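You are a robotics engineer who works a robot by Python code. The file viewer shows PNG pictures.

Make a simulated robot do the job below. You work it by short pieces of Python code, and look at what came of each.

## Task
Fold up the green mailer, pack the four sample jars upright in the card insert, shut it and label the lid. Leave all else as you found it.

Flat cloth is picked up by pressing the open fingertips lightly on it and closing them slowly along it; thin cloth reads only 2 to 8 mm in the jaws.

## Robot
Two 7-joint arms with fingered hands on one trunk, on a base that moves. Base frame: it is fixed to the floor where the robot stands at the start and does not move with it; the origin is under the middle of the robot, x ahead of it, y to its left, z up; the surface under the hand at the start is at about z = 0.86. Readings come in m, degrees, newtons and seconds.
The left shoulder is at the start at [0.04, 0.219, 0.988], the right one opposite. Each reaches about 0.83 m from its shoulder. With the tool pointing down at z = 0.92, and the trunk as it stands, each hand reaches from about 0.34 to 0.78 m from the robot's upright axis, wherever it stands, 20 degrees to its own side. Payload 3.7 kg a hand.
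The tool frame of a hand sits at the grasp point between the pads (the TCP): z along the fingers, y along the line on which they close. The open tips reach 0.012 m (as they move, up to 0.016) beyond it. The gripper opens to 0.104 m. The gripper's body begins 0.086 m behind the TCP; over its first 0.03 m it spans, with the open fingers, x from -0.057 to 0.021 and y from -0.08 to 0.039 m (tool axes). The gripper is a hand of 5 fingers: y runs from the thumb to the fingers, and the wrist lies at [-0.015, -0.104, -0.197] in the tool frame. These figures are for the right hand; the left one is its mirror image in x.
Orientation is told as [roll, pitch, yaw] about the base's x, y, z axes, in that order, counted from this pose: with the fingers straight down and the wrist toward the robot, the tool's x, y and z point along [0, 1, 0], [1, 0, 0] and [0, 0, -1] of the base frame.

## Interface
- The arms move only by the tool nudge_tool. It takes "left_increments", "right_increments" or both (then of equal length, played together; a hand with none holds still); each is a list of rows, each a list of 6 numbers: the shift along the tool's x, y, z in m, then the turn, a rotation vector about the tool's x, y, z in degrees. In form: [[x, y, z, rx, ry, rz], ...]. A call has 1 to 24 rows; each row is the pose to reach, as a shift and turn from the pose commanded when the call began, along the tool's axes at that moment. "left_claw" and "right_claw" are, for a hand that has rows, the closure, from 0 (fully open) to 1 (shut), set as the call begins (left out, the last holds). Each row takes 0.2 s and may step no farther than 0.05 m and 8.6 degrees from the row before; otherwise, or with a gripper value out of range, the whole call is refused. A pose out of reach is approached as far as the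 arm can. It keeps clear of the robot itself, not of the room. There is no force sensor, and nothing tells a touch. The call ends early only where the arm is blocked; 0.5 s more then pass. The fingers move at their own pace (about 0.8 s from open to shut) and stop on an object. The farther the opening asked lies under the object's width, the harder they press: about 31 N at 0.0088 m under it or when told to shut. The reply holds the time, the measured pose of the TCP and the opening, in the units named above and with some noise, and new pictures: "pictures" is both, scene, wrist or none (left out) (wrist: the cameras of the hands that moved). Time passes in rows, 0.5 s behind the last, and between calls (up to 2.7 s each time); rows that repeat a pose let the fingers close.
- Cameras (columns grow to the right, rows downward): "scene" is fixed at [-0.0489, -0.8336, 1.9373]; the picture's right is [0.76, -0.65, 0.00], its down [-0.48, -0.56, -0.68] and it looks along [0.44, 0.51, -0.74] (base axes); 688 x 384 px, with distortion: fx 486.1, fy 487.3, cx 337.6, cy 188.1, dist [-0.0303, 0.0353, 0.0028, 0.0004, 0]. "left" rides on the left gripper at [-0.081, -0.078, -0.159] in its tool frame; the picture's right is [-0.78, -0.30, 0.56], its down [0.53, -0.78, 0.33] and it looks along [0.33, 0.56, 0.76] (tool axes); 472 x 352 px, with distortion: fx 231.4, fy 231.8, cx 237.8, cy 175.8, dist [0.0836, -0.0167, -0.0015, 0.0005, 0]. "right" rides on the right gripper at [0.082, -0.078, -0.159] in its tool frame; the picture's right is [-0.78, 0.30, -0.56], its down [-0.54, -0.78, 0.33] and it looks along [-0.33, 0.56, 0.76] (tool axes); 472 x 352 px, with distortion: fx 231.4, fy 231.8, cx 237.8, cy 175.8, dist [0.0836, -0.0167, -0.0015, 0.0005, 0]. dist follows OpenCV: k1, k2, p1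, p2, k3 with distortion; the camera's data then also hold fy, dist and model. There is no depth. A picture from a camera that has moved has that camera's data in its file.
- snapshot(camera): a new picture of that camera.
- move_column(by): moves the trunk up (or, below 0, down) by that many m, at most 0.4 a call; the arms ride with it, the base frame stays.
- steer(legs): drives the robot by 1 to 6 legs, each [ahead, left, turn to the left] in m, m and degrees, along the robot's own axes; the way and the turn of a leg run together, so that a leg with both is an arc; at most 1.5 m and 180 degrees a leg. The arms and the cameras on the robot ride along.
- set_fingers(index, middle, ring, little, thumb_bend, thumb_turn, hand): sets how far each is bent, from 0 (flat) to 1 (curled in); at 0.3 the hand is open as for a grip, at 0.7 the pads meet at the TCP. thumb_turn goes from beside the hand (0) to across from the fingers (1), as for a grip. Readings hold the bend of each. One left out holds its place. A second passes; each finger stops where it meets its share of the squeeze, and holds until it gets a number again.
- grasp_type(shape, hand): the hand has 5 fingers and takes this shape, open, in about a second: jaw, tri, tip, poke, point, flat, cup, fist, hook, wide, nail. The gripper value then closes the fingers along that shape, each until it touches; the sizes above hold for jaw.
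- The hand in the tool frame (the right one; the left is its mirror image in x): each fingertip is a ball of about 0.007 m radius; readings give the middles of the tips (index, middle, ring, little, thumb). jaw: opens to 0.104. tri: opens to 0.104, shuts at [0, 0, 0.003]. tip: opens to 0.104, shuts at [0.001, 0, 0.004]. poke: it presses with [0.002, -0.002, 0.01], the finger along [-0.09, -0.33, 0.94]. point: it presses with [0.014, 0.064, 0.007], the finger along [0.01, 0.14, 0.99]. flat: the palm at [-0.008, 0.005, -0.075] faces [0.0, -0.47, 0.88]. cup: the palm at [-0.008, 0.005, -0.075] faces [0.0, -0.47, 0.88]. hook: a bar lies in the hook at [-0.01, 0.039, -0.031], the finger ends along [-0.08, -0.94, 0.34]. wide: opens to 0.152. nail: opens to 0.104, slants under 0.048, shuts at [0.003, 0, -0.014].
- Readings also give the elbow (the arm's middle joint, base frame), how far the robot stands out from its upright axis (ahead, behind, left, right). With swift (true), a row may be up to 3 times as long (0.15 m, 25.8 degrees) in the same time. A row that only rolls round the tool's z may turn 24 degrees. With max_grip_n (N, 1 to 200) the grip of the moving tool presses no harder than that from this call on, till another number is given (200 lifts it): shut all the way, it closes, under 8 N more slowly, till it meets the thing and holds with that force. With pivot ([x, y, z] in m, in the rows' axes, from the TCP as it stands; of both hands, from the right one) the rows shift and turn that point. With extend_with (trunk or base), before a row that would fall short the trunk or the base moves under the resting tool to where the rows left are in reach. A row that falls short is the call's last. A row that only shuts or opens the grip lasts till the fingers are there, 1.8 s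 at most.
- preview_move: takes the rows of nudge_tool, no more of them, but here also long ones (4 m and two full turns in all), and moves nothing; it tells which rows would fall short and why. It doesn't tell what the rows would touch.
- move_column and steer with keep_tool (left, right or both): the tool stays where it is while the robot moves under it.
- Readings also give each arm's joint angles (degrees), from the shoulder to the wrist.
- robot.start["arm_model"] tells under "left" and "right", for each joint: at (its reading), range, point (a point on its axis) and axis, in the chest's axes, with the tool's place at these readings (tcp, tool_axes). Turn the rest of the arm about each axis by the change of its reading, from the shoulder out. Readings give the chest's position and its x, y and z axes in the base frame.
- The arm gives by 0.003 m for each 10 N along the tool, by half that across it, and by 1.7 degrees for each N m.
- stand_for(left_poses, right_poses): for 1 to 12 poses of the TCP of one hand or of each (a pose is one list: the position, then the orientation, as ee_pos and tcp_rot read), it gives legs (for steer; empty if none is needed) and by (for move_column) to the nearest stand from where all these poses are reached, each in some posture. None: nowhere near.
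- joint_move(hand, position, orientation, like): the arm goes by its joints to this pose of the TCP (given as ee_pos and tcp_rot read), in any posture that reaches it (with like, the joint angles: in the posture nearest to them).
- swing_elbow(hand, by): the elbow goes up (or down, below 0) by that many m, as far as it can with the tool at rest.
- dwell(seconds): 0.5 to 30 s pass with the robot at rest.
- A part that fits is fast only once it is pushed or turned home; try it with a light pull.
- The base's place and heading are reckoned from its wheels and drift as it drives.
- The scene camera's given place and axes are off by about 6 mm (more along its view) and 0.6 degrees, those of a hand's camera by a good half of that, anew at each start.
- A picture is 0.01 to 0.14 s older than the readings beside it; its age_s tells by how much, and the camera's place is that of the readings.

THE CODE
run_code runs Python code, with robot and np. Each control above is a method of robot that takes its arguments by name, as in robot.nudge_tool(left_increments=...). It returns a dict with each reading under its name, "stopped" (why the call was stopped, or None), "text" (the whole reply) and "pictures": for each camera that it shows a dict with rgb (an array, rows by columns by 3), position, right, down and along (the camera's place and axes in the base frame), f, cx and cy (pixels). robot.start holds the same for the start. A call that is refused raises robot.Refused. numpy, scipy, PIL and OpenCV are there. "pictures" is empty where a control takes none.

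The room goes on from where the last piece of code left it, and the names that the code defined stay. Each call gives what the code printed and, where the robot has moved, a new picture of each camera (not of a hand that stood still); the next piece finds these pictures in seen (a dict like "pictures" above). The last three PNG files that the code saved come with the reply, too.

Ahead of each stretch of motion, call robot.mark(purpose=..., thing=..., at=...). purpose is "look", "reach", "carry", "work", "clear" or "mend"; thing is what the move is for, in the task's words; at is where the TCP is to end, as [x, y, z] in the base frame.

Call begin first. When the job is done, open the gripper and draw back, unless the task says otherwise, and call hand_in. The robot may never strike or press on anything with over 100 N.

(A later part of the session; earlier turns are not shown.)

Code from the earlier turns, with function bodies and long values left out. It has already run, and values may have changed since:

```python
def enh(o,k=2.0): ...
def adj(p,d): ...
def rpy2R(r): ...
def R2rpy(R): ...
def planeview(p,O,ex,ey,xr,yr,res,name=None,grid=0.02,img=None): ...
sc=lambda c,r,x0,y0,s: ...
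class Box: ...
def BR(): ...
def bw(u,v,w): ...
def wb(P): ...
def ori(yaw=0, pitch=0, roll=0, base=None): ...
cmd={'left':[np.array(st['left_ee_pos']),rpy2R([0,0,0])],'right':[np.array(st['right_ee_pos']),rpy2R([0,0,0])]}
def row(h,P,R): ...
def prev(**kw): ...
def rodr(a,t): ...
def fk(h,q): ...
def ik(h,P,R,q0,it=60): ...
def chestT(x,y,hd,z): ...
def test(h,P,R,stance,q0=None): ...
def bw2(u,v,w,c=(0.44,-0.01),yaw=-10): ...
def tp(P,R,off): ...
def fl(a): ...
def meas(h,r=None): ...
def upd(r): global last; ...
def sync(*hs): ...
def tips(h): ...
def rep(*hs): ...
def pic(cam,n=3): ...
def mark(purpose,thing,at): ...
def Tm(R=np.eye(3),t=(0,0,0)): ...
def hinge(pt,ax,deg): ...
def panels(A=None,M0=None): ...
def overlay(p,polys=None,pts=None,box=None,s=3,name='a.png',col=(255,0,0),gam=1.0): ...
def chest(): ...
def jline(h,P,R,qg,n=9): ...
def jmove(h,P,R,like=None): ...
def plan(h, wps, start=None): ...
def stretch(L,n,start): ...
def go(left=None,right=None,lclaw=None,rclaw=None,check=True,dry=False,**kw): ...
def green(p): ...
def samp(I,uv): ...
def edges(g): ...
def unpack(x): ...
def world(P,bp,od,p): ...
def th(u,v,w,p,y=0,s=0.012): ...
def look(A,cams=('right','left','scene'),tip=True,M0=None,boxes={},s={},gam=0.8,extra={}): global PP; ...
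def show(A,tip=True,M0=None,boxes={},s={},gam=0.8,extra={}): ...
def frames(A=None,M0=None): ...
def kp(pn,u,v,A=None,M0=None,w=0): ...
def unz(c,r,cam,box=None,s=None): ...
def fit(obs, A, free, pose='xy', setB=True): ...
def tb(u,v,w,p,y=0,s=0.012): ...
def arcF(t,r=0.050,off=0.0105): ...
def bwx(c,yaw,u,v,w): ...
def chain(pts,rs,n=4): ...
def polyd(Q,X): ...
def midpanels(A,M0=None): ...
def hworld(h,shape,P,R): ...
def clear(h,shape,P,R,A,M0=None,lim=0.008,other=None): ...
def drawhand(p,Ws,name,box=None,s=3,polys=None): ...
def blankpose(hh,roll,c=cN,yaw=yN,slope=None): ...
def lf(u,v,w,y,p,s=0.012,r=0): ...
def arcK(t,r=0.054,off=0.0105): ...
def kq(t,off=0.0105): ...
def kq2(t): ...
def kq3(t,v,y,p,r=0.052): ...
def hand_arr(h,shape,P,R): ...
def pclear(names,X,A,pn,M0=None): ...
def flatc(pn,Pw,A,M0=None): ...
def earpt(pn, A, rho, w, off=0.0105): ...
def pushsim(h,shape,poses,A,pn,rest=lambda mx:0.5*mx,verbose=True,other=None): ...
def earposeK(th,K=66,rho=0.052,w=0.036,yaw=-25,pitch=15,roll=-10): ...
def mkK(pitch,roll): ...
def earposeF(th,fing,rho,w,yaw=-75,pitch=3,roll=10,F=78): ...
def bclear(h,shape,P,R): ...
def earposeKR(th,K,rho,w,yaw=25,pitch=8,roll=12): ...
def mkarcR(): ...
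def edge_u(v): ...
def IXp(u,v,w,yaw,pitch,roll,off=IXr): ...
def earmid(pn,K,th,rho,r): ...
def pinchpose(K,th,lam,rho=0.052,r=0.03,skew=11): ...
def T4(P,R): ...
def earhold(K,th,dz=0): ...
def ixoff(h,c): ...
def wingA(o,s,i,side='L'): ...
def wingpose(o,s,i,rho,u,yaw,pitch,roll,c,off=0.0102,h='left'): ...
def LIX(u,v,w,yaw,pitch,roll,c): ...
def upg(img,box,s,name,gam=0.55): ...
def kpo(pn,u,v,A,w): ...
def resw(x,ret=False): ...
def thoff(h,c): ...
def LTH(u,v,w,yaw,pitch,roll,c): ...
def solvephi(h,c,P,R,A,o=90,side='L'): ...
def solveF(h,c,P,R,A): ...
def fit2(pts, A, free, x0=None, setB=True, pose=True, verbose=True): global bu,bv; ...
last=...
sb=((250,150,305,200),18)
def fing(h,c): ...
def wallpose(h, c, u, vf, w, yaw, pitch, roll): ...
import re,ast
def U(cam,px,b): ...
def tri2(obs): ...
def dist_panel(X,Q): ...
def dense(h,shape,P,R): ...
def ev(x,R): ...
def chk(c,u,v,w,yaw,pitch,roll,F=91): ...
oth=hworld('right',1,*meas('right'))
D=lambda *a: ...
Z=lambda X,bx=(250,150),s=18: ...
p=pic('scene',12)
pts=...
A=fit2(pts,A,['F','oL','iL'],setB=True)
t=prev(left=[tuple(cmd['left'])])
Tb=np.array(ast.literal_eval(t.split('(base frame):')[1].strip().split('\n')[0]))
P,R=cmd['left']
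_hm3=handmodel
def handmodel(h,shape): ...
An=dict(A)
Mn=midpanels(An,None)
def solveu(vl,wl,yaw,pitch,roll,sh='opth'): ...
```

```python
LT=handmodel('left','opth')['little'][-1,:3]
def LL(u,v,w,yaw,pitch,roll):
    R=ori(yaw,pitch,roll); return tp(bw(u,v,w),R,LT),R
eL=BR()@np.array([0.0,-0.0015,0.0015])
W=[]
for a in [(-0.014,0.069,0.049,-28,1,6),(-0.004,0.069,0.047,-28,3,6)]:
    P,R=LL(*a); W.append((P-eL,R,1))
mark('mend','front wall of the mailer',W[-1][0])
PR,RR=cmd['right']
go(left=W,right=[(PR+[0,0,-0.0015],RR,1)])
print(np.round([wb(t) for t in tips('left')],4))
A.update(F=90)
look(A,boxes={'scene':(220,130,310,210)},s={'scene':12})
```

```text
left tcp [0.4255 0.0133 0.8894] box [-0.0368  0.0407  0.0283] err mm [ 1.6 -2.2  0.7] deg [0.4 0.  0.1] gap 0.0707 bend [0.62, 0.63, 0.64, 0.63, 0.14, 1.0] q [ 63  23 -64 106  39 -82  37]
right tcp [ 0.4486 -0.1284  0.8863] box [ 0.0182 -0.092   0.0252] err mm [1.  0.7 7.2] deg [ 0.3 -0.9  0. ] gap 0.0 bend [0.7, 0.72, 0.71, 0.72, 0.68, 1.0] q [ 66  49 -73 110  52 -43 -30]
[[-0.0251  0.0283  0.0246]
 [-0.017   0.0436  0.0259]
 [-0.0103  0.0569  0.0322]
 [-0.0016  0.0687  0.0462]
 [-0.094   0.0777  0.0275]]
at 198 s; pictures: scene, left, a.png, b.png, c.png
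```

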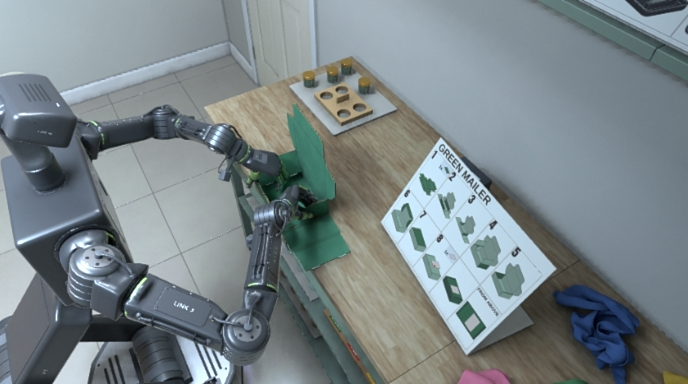

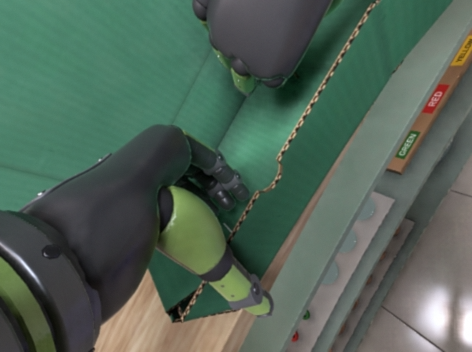

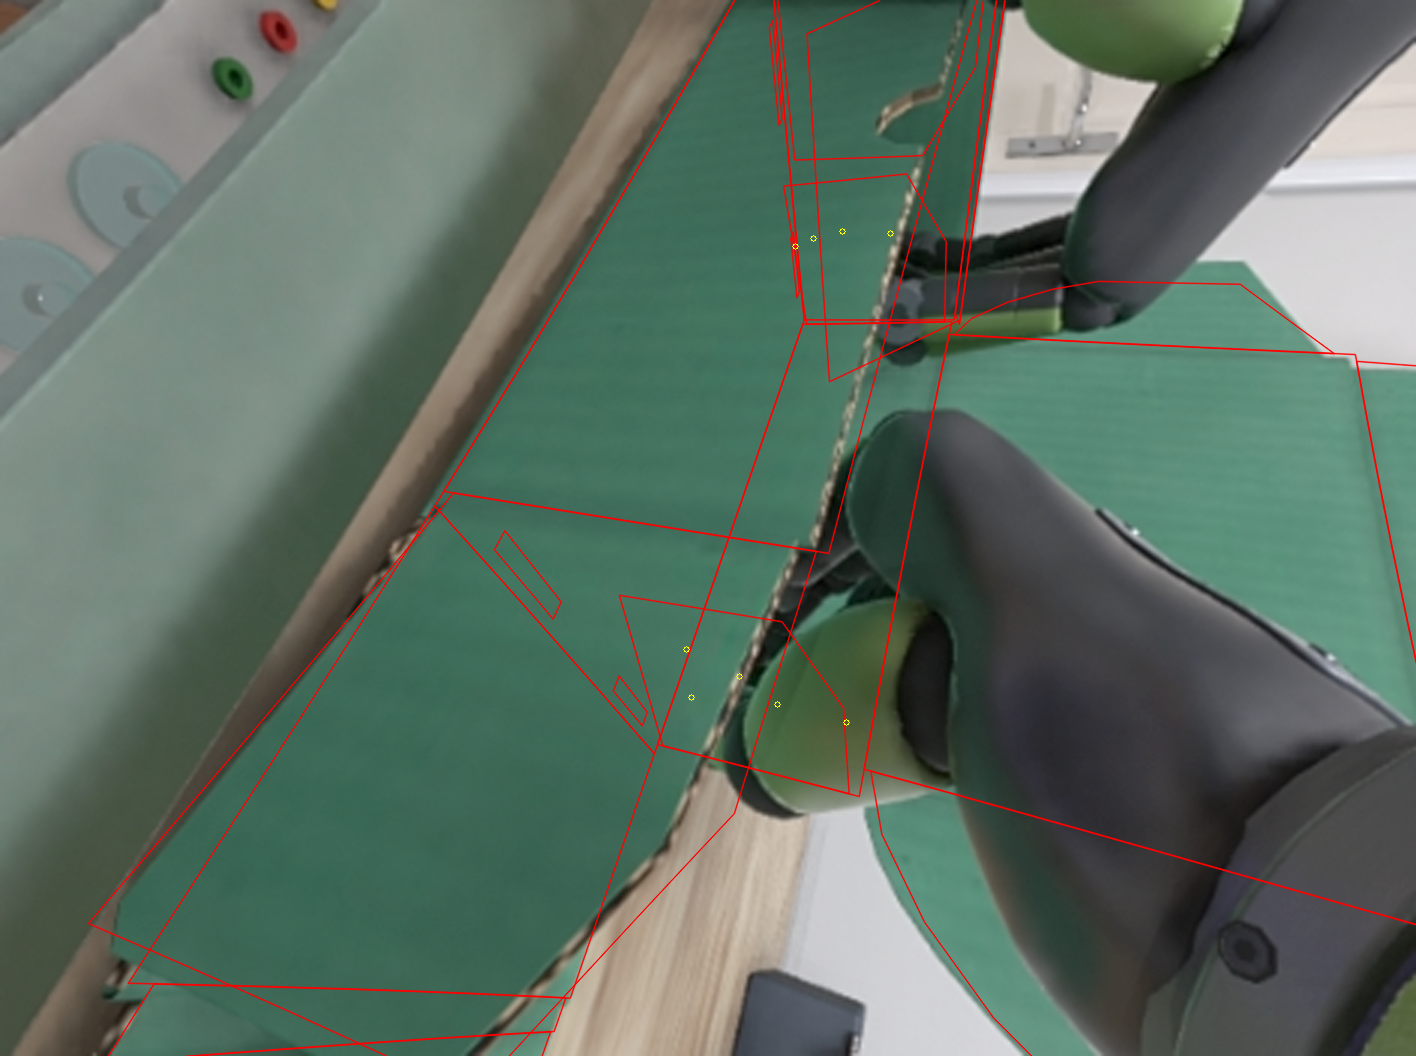

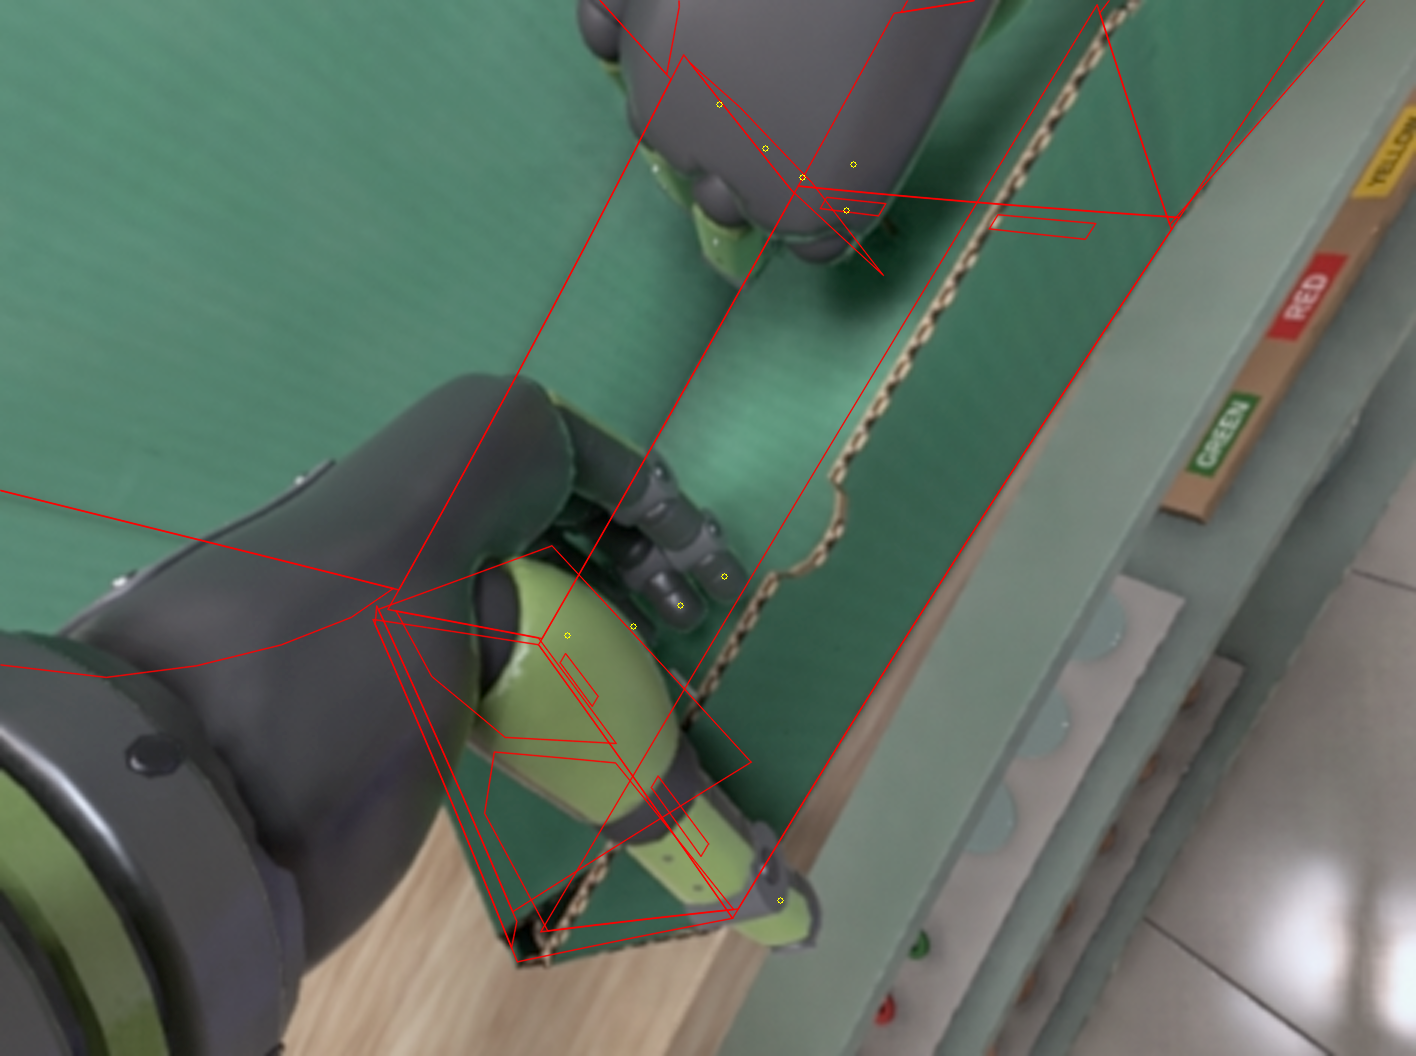

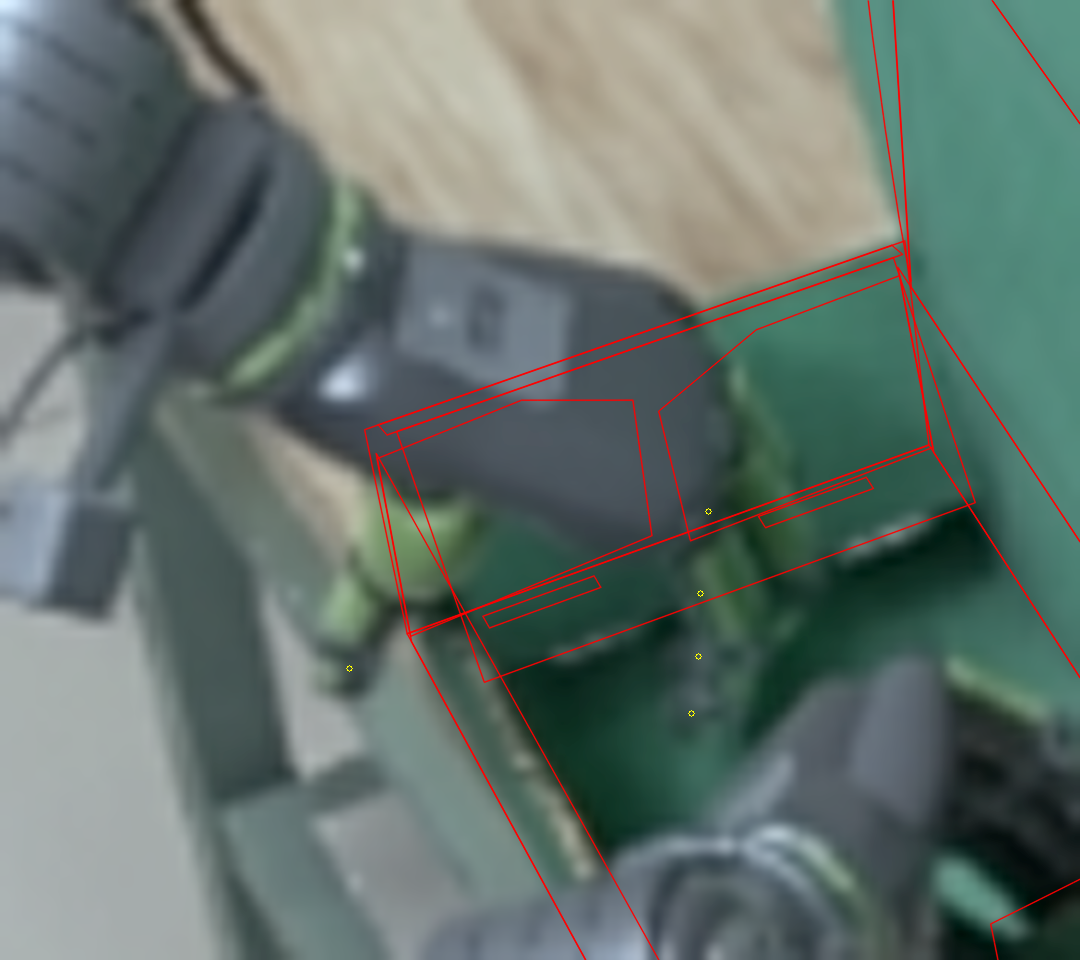

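```python
eL=BR()@np.array([0.0012,-0.003,0.0015])
W=[]
for a in [(0.003,0.069,0.047,-28,3,6),(0.0025,0.078,0.046,-30,3,6),(0.002,0.087,0.045,-31,3,6),(0.002,0.094,0.044,-32,3,6)]:
    P,R=LL(*a); W.append((P-eL,R,1))
mark('mend','inner side wall of the mailer',W[-1][0])
go(left=W)
print(np.round([wb(t) for t in tips('left')],4))
A.update(F=90,oL=90,sL=90,iL=90)
look(A,boxes={'scene':(220,130,310,210)},s={'scene':12})
```

```text
left tcp [0.4358 0.0406 0.8874] box [-0.033   0.0696  0.0263] err mm [ 2.4 -2.2  1.7] deg [ 0.  -0.1 -0.3] gap 0.0681 bend [0.62, 0.63, 0.67, 0.63, 0.24, 1.0] q [ 62  29 -62 107  44 -78  30]
[[-0.0223  0.0564  0.0227]
 [-0.013   0.071   0.0239]
 [-0.0076  0.0857  0.0306]
 [ 0.0039  0.0919  0.0433]
 [-0.0852  0.1086  0.0239]]
at 199 s; pictures: scene, left, a.png, b.png, c.png
```

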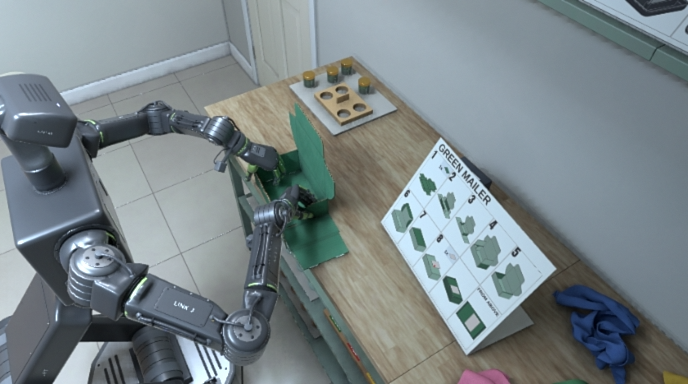

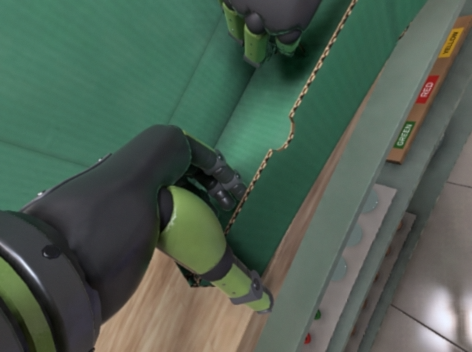

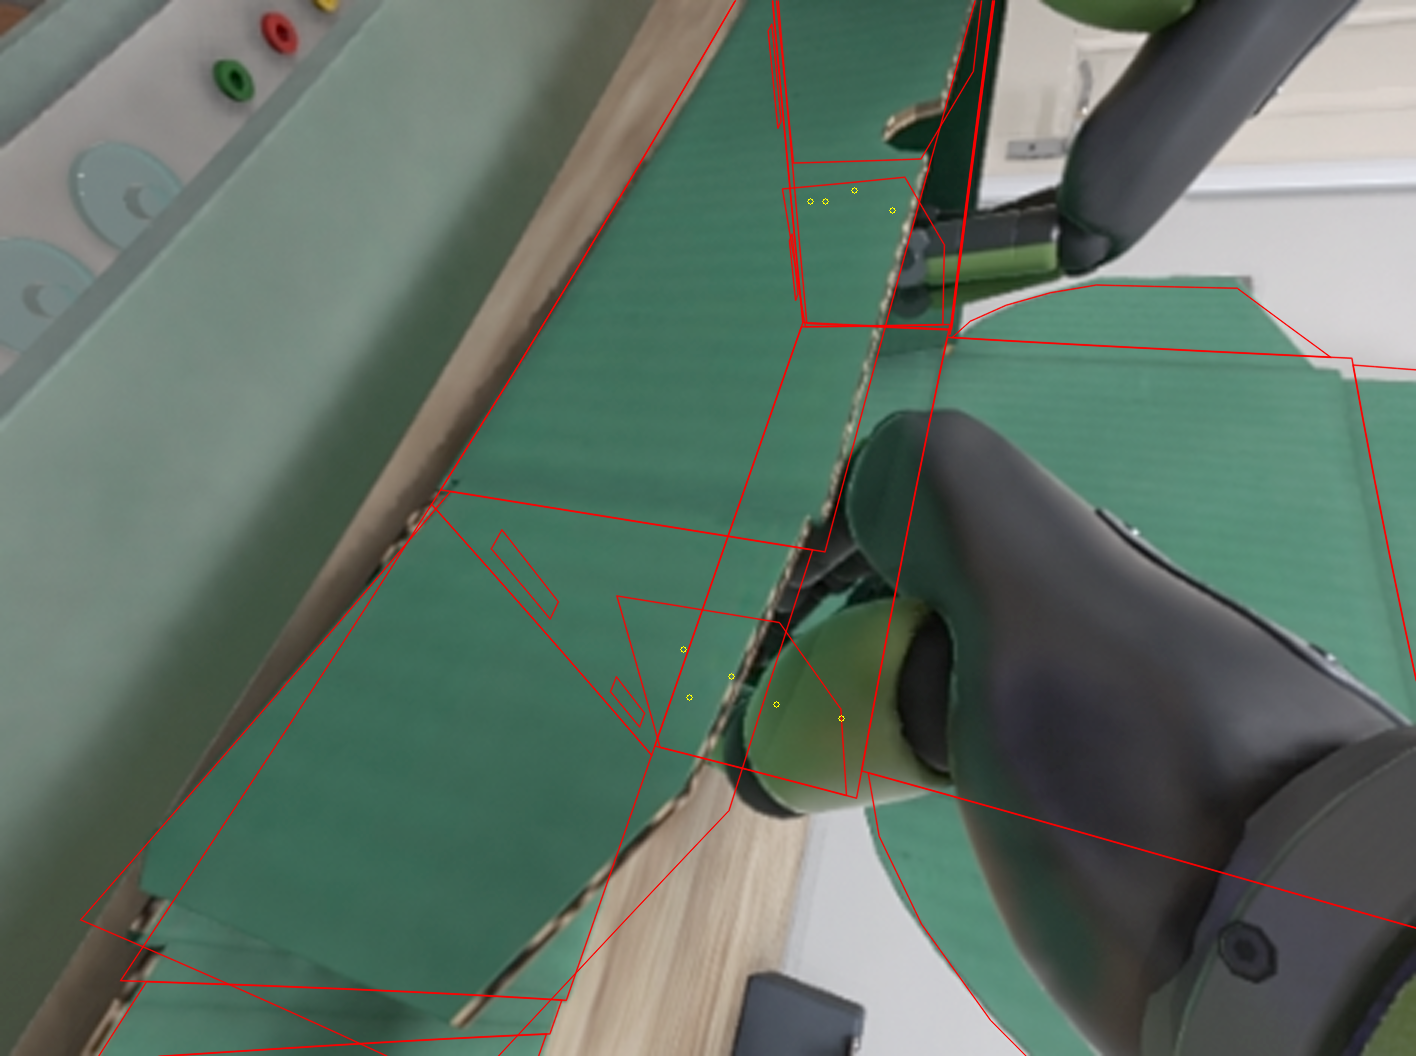

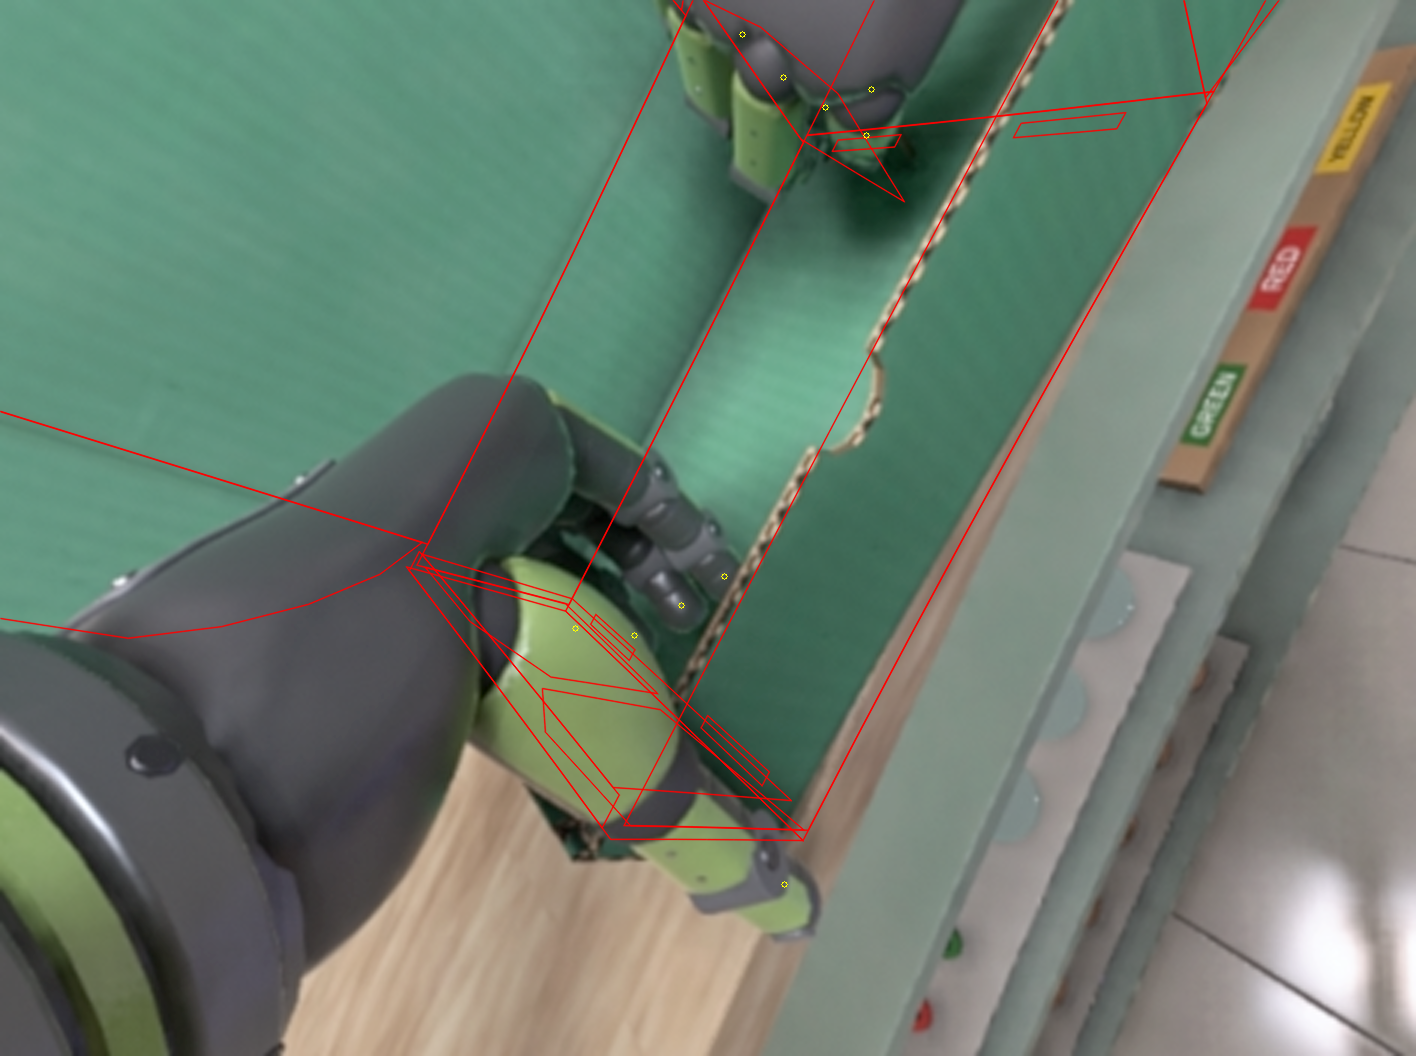

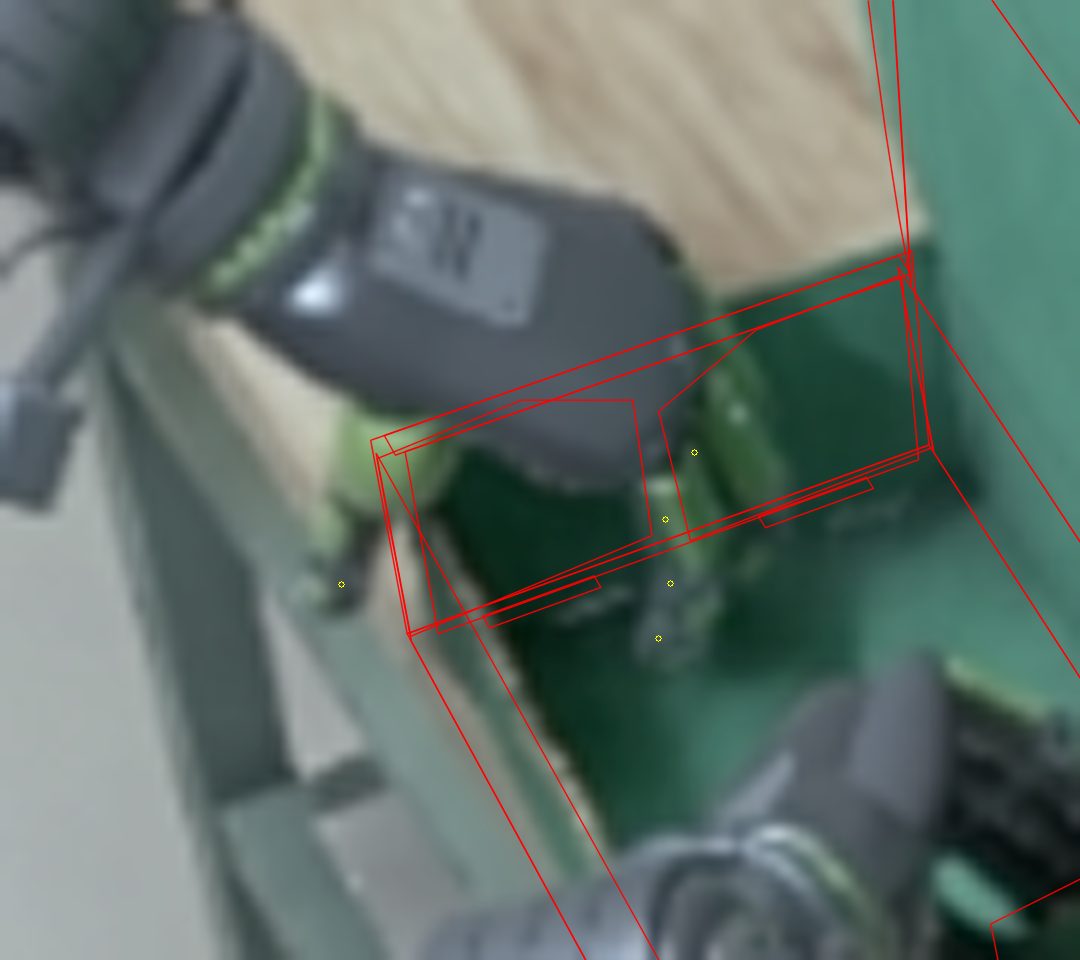

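```python
bs=((220,130,310,210),12)
pts=[('left','F',-0.1383,-0.011,-0.0005,(875,350)),('left','F',-0.1383,0.011,-0.0005,(813,450)),('left','F',-0.1383,0.1046,0,(594,856)),('left','F',-0.0715,-0.1046,-0.002,(1203,112)),('left','oL',-0.0715,0.176,-0.0015,(575,860)),('left','F',-0.0715,0.09,-0.002,(811,780)),
('right','F',-0.1383,0.011,0,(945,100)),('right','F',-0.1383,-0.011,0,(925,153)),('right','F',-0.1383,-0.1046,0,(820,520)),('right','F',-0.0715,-0.1046,-0.002,(447,488)),
('scene','iL',0.0375,0.251,0,(870,508),bs),('scene','iL',-0.0375,0.251,0,(592,607),bs),('scene','sL',0.0667,0.180,-0.0015,(928,232),bs)]
pts.pop(5)
A['sL']=83;A['iL']=83
A=fit2(pts,A,['F','oL','iL'],setB=True)
print(np.round([wb(t) for t in tips('left')],4)); rep()
show(A,boxes={'scene':(220,130,310,210)},s={'scene':12})
```

```text
d [4.3 2.9] -1.48 {'F': np.float64(88.0), 'oL': np.float64(87.9), 'iL': np.float64(83.8)} res [3.6 4.7 6.7 4.6 0.2 1.  2.6 4.8 9.9 1.3 1.2 1.3] B [ 0.4562 -0.0318  0.8611] -14.75
[[-0.0272  0.0519  0.0227]
 [-0.0182  0.0667  0.0239]
 [-0.0132  0.0815  0.0306]
 [-0.0018  0.0881  0.0433]
 [-0.0914  0.1024  0.0239]]
left tcp [0.4358 0.0406 0.8874] box [-0.0382  0.0648  0.0263] err mm [ 2.5 -2.2  1.7] deg [ 0.  -0.1 -0.3] gap 0.0681 bend [0.62, 0.63, 0.67, 0.63, 0.24, 1.0] q [ 62  29 -62 107  44 -78  30]
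right tcp [ 0.4485 -0.1281  0.8864] box [ 0.017  -0.0951  0.0253] err mm [0.8 1.  7.3] deg [ 0.2 -1.   0.2] gap 0.0 bend [0.7, 0.72, 0.71, 0.72, 0.68, 1.0] q [ 66  49 -73 110  52 -43 -30]
at 199 s; pictures: a.png, b.png, c.png
```

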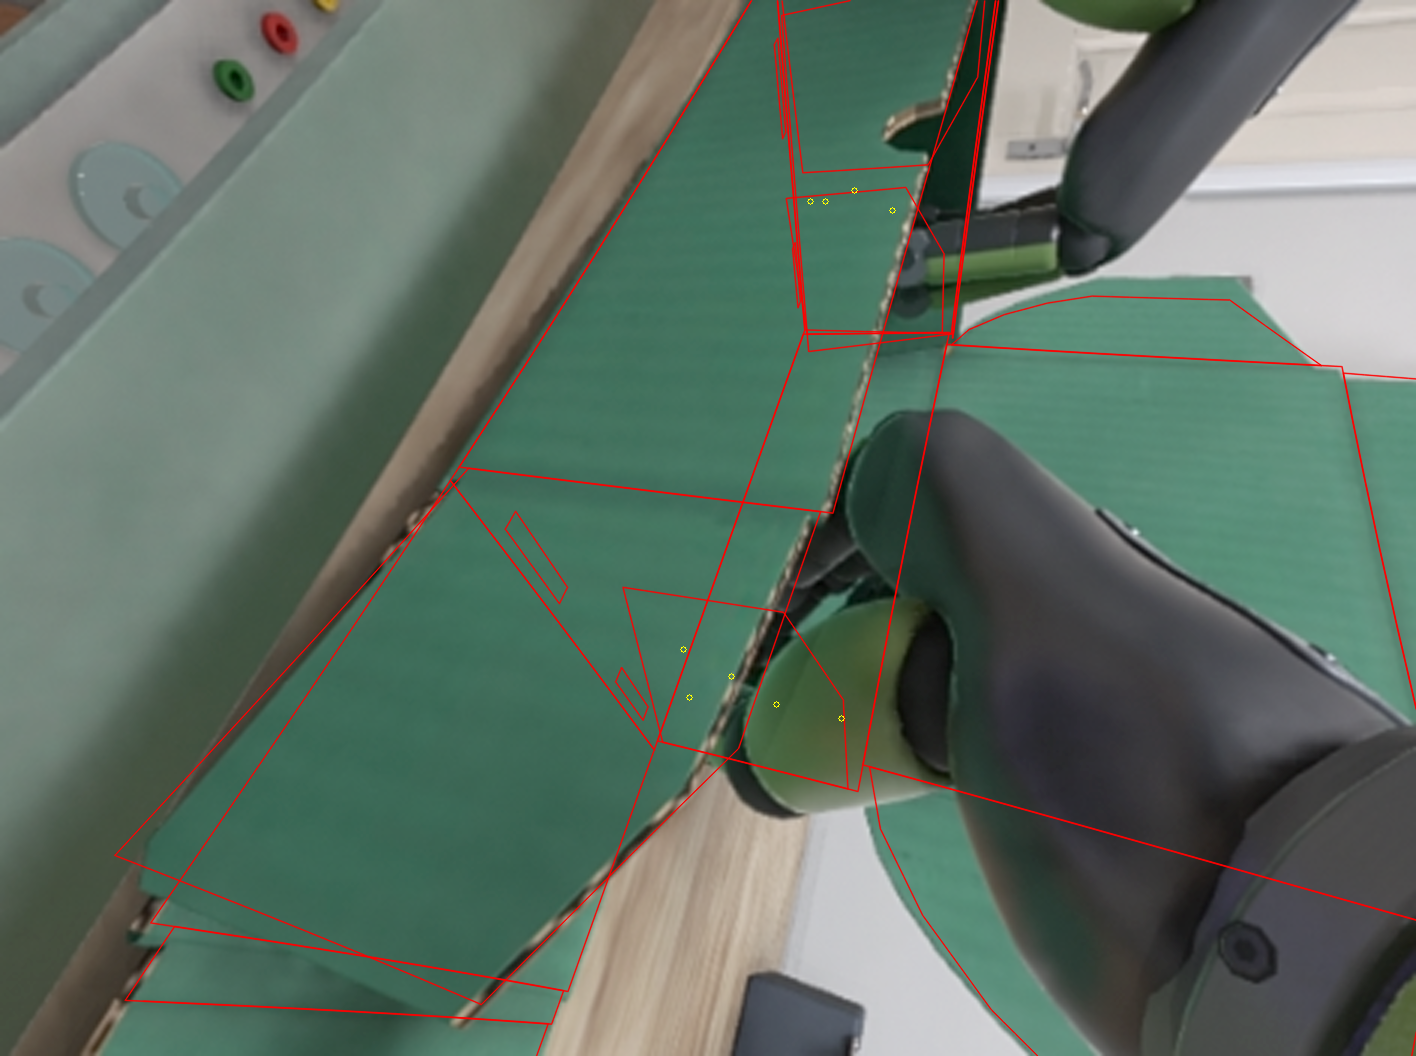

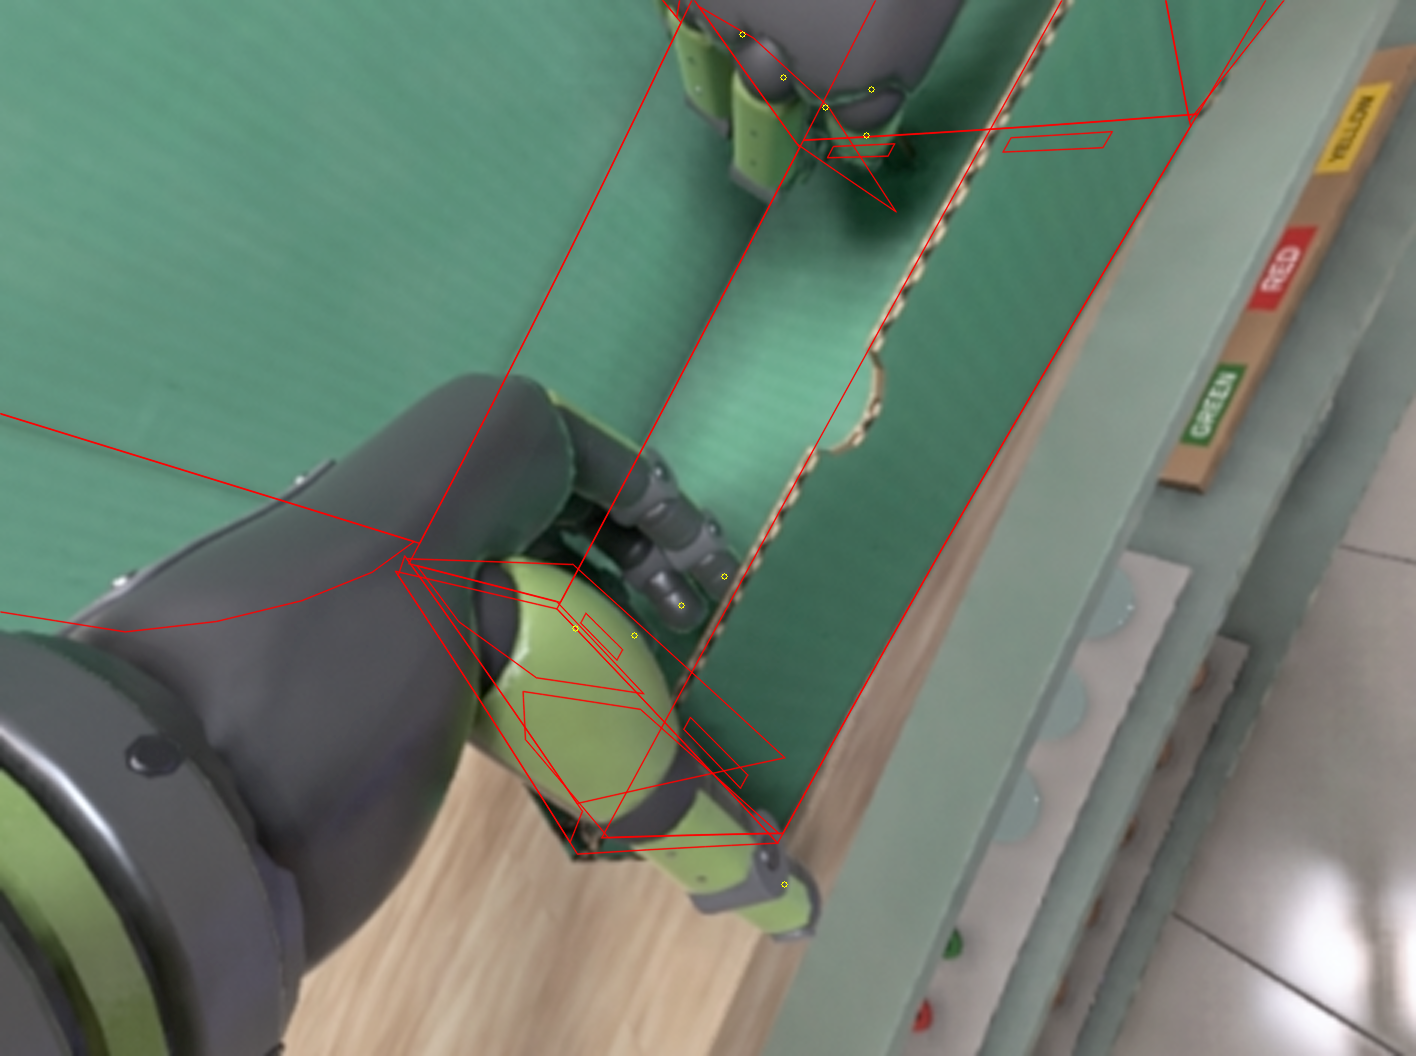

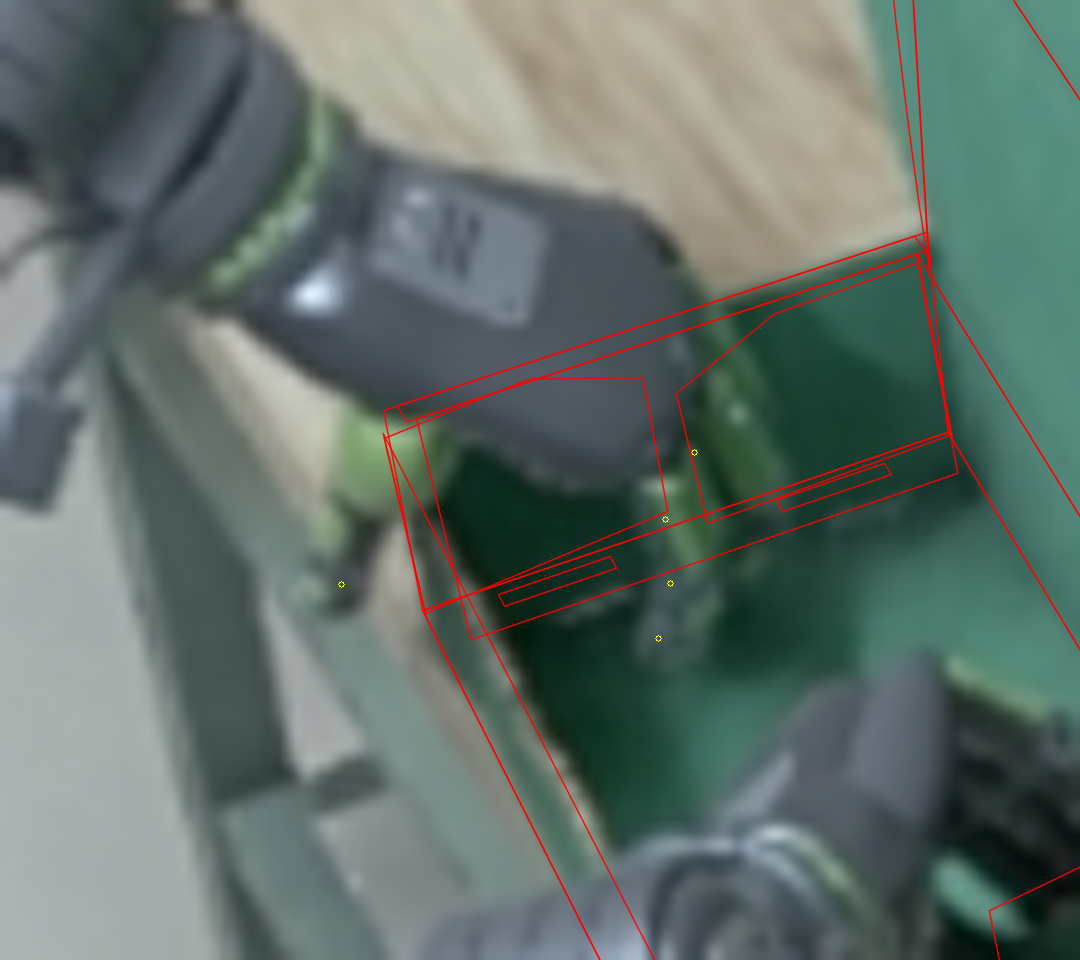

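```python
FT=np.array([handmodel('left','opth')[k][-1,:3] for k in('index','middle','ring','little')])
An=dict(A); An.update(F=88,oL=89,sL=90,iL=90)
eL=BR()@np.array([0.0015,-0.002,0.0015])
W=[]
for yaw,pitch,roll,u,w in [(-38,3,5,-0.002,0.045),(-46,4,4,-0.003,0.047),(-54,5,3,-0.003,0.048),(-62,6,2,-0.002,0.048),(-70,7,1,-0.001,0.048),(-78,8,0,0.0,0.048),(-86,8,0,0.001,0.048),(-90,8,0,0.001,0.048)]:
    R=ori(yaw,pitch,roll); o=(BR().T@R@FT.T).T
    P=bw(u-o[3,0],0.0912-o[:,1].max(),w-o[3,2])
    print(yaw,np.round(wb(P),4),np.round([wb(P+R@t)[1] for t in FT],4),[c for c in clear('left','opth',P,R,An,lim=0.005,other=oth) if c[2]!='iL'][:4])
    W.append((P-eL,R))
mark('work','left side wall of the mailer',W[-1][0])
go(left=W)
print(np.round([wb(t) for t in tips('left')],4))
look(A,boxes={'scene':(220,130,310,210)},s={'scene':12})
```

```text
-38 [-0.0409  0.0697  0.0278] [0.0555 0.0691 0.0804 0.0912] [(-6, 'thumb9', 'F'), (-1, 'thumb9', 'eFL'), (1, 'thumb8', 'sL'), (3, 'thumb10', 'oL')]
-46 [-0.0445  0.075   0.0303] [0.0595 0.0715 0.0815 0.0912] [(-4, 'thumb9', 'F'), (-4, 'thumb9', 'eFL'), (-3, 'thumb9', 'oL'), (0, 'thumb8', 'sL')]
-54 [-0.0464  0.0806  0.0317] [0.0641 0.0743 0.0829 0.0912] [(0, 'thumb8', 'oL'), (2, 'thumb8', 'sL'), (4, 'thumb9', 'eFL'), (5, 'thumb8', 'F')]
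-62 [-0.0466  0.0864  0.0321] [0.0694 0.0775 0.0844 0.0912] []
-70 [-0.046   0.0924  0.0325] [0.0751 0.081  0.0861 0.0912] []
-78 [-0.0446  0.0985  0.033 ] [0.0813 0.0847 0.088  0.0912] []
-86 [-0.0421  0.1046  0.033 ] [0.0879 0.089  0.0901 0.0912] []
-90 [-0.0411  0.1075  0.033 ] [0.0912 0.091  0.0911 0.0911] []
left tcp [0.4439 0.082  0.8931] box [-0.0409  0.1069  0.032 ] err mm [ 1.7 -2.6  0.5] deg [-0.1 -0.2 -0.2] gap 0.0687 bend [0.62, 0.62, 0.64, 0.63, 0.23, 1.0] q [ 64  30 -54  78 100 -80 -57]
[[-0.047   0.0894  0.0288]
 [-0.0295  0.0893  0.0296]
 [-0.0116  0.09    0.0356]
 [ 0.0009  0.09    0.0467]
 [-0.0355  0.1713  0.0235]]
at 203 s; pictures: scene, left, a.png, b.png, c.png
```

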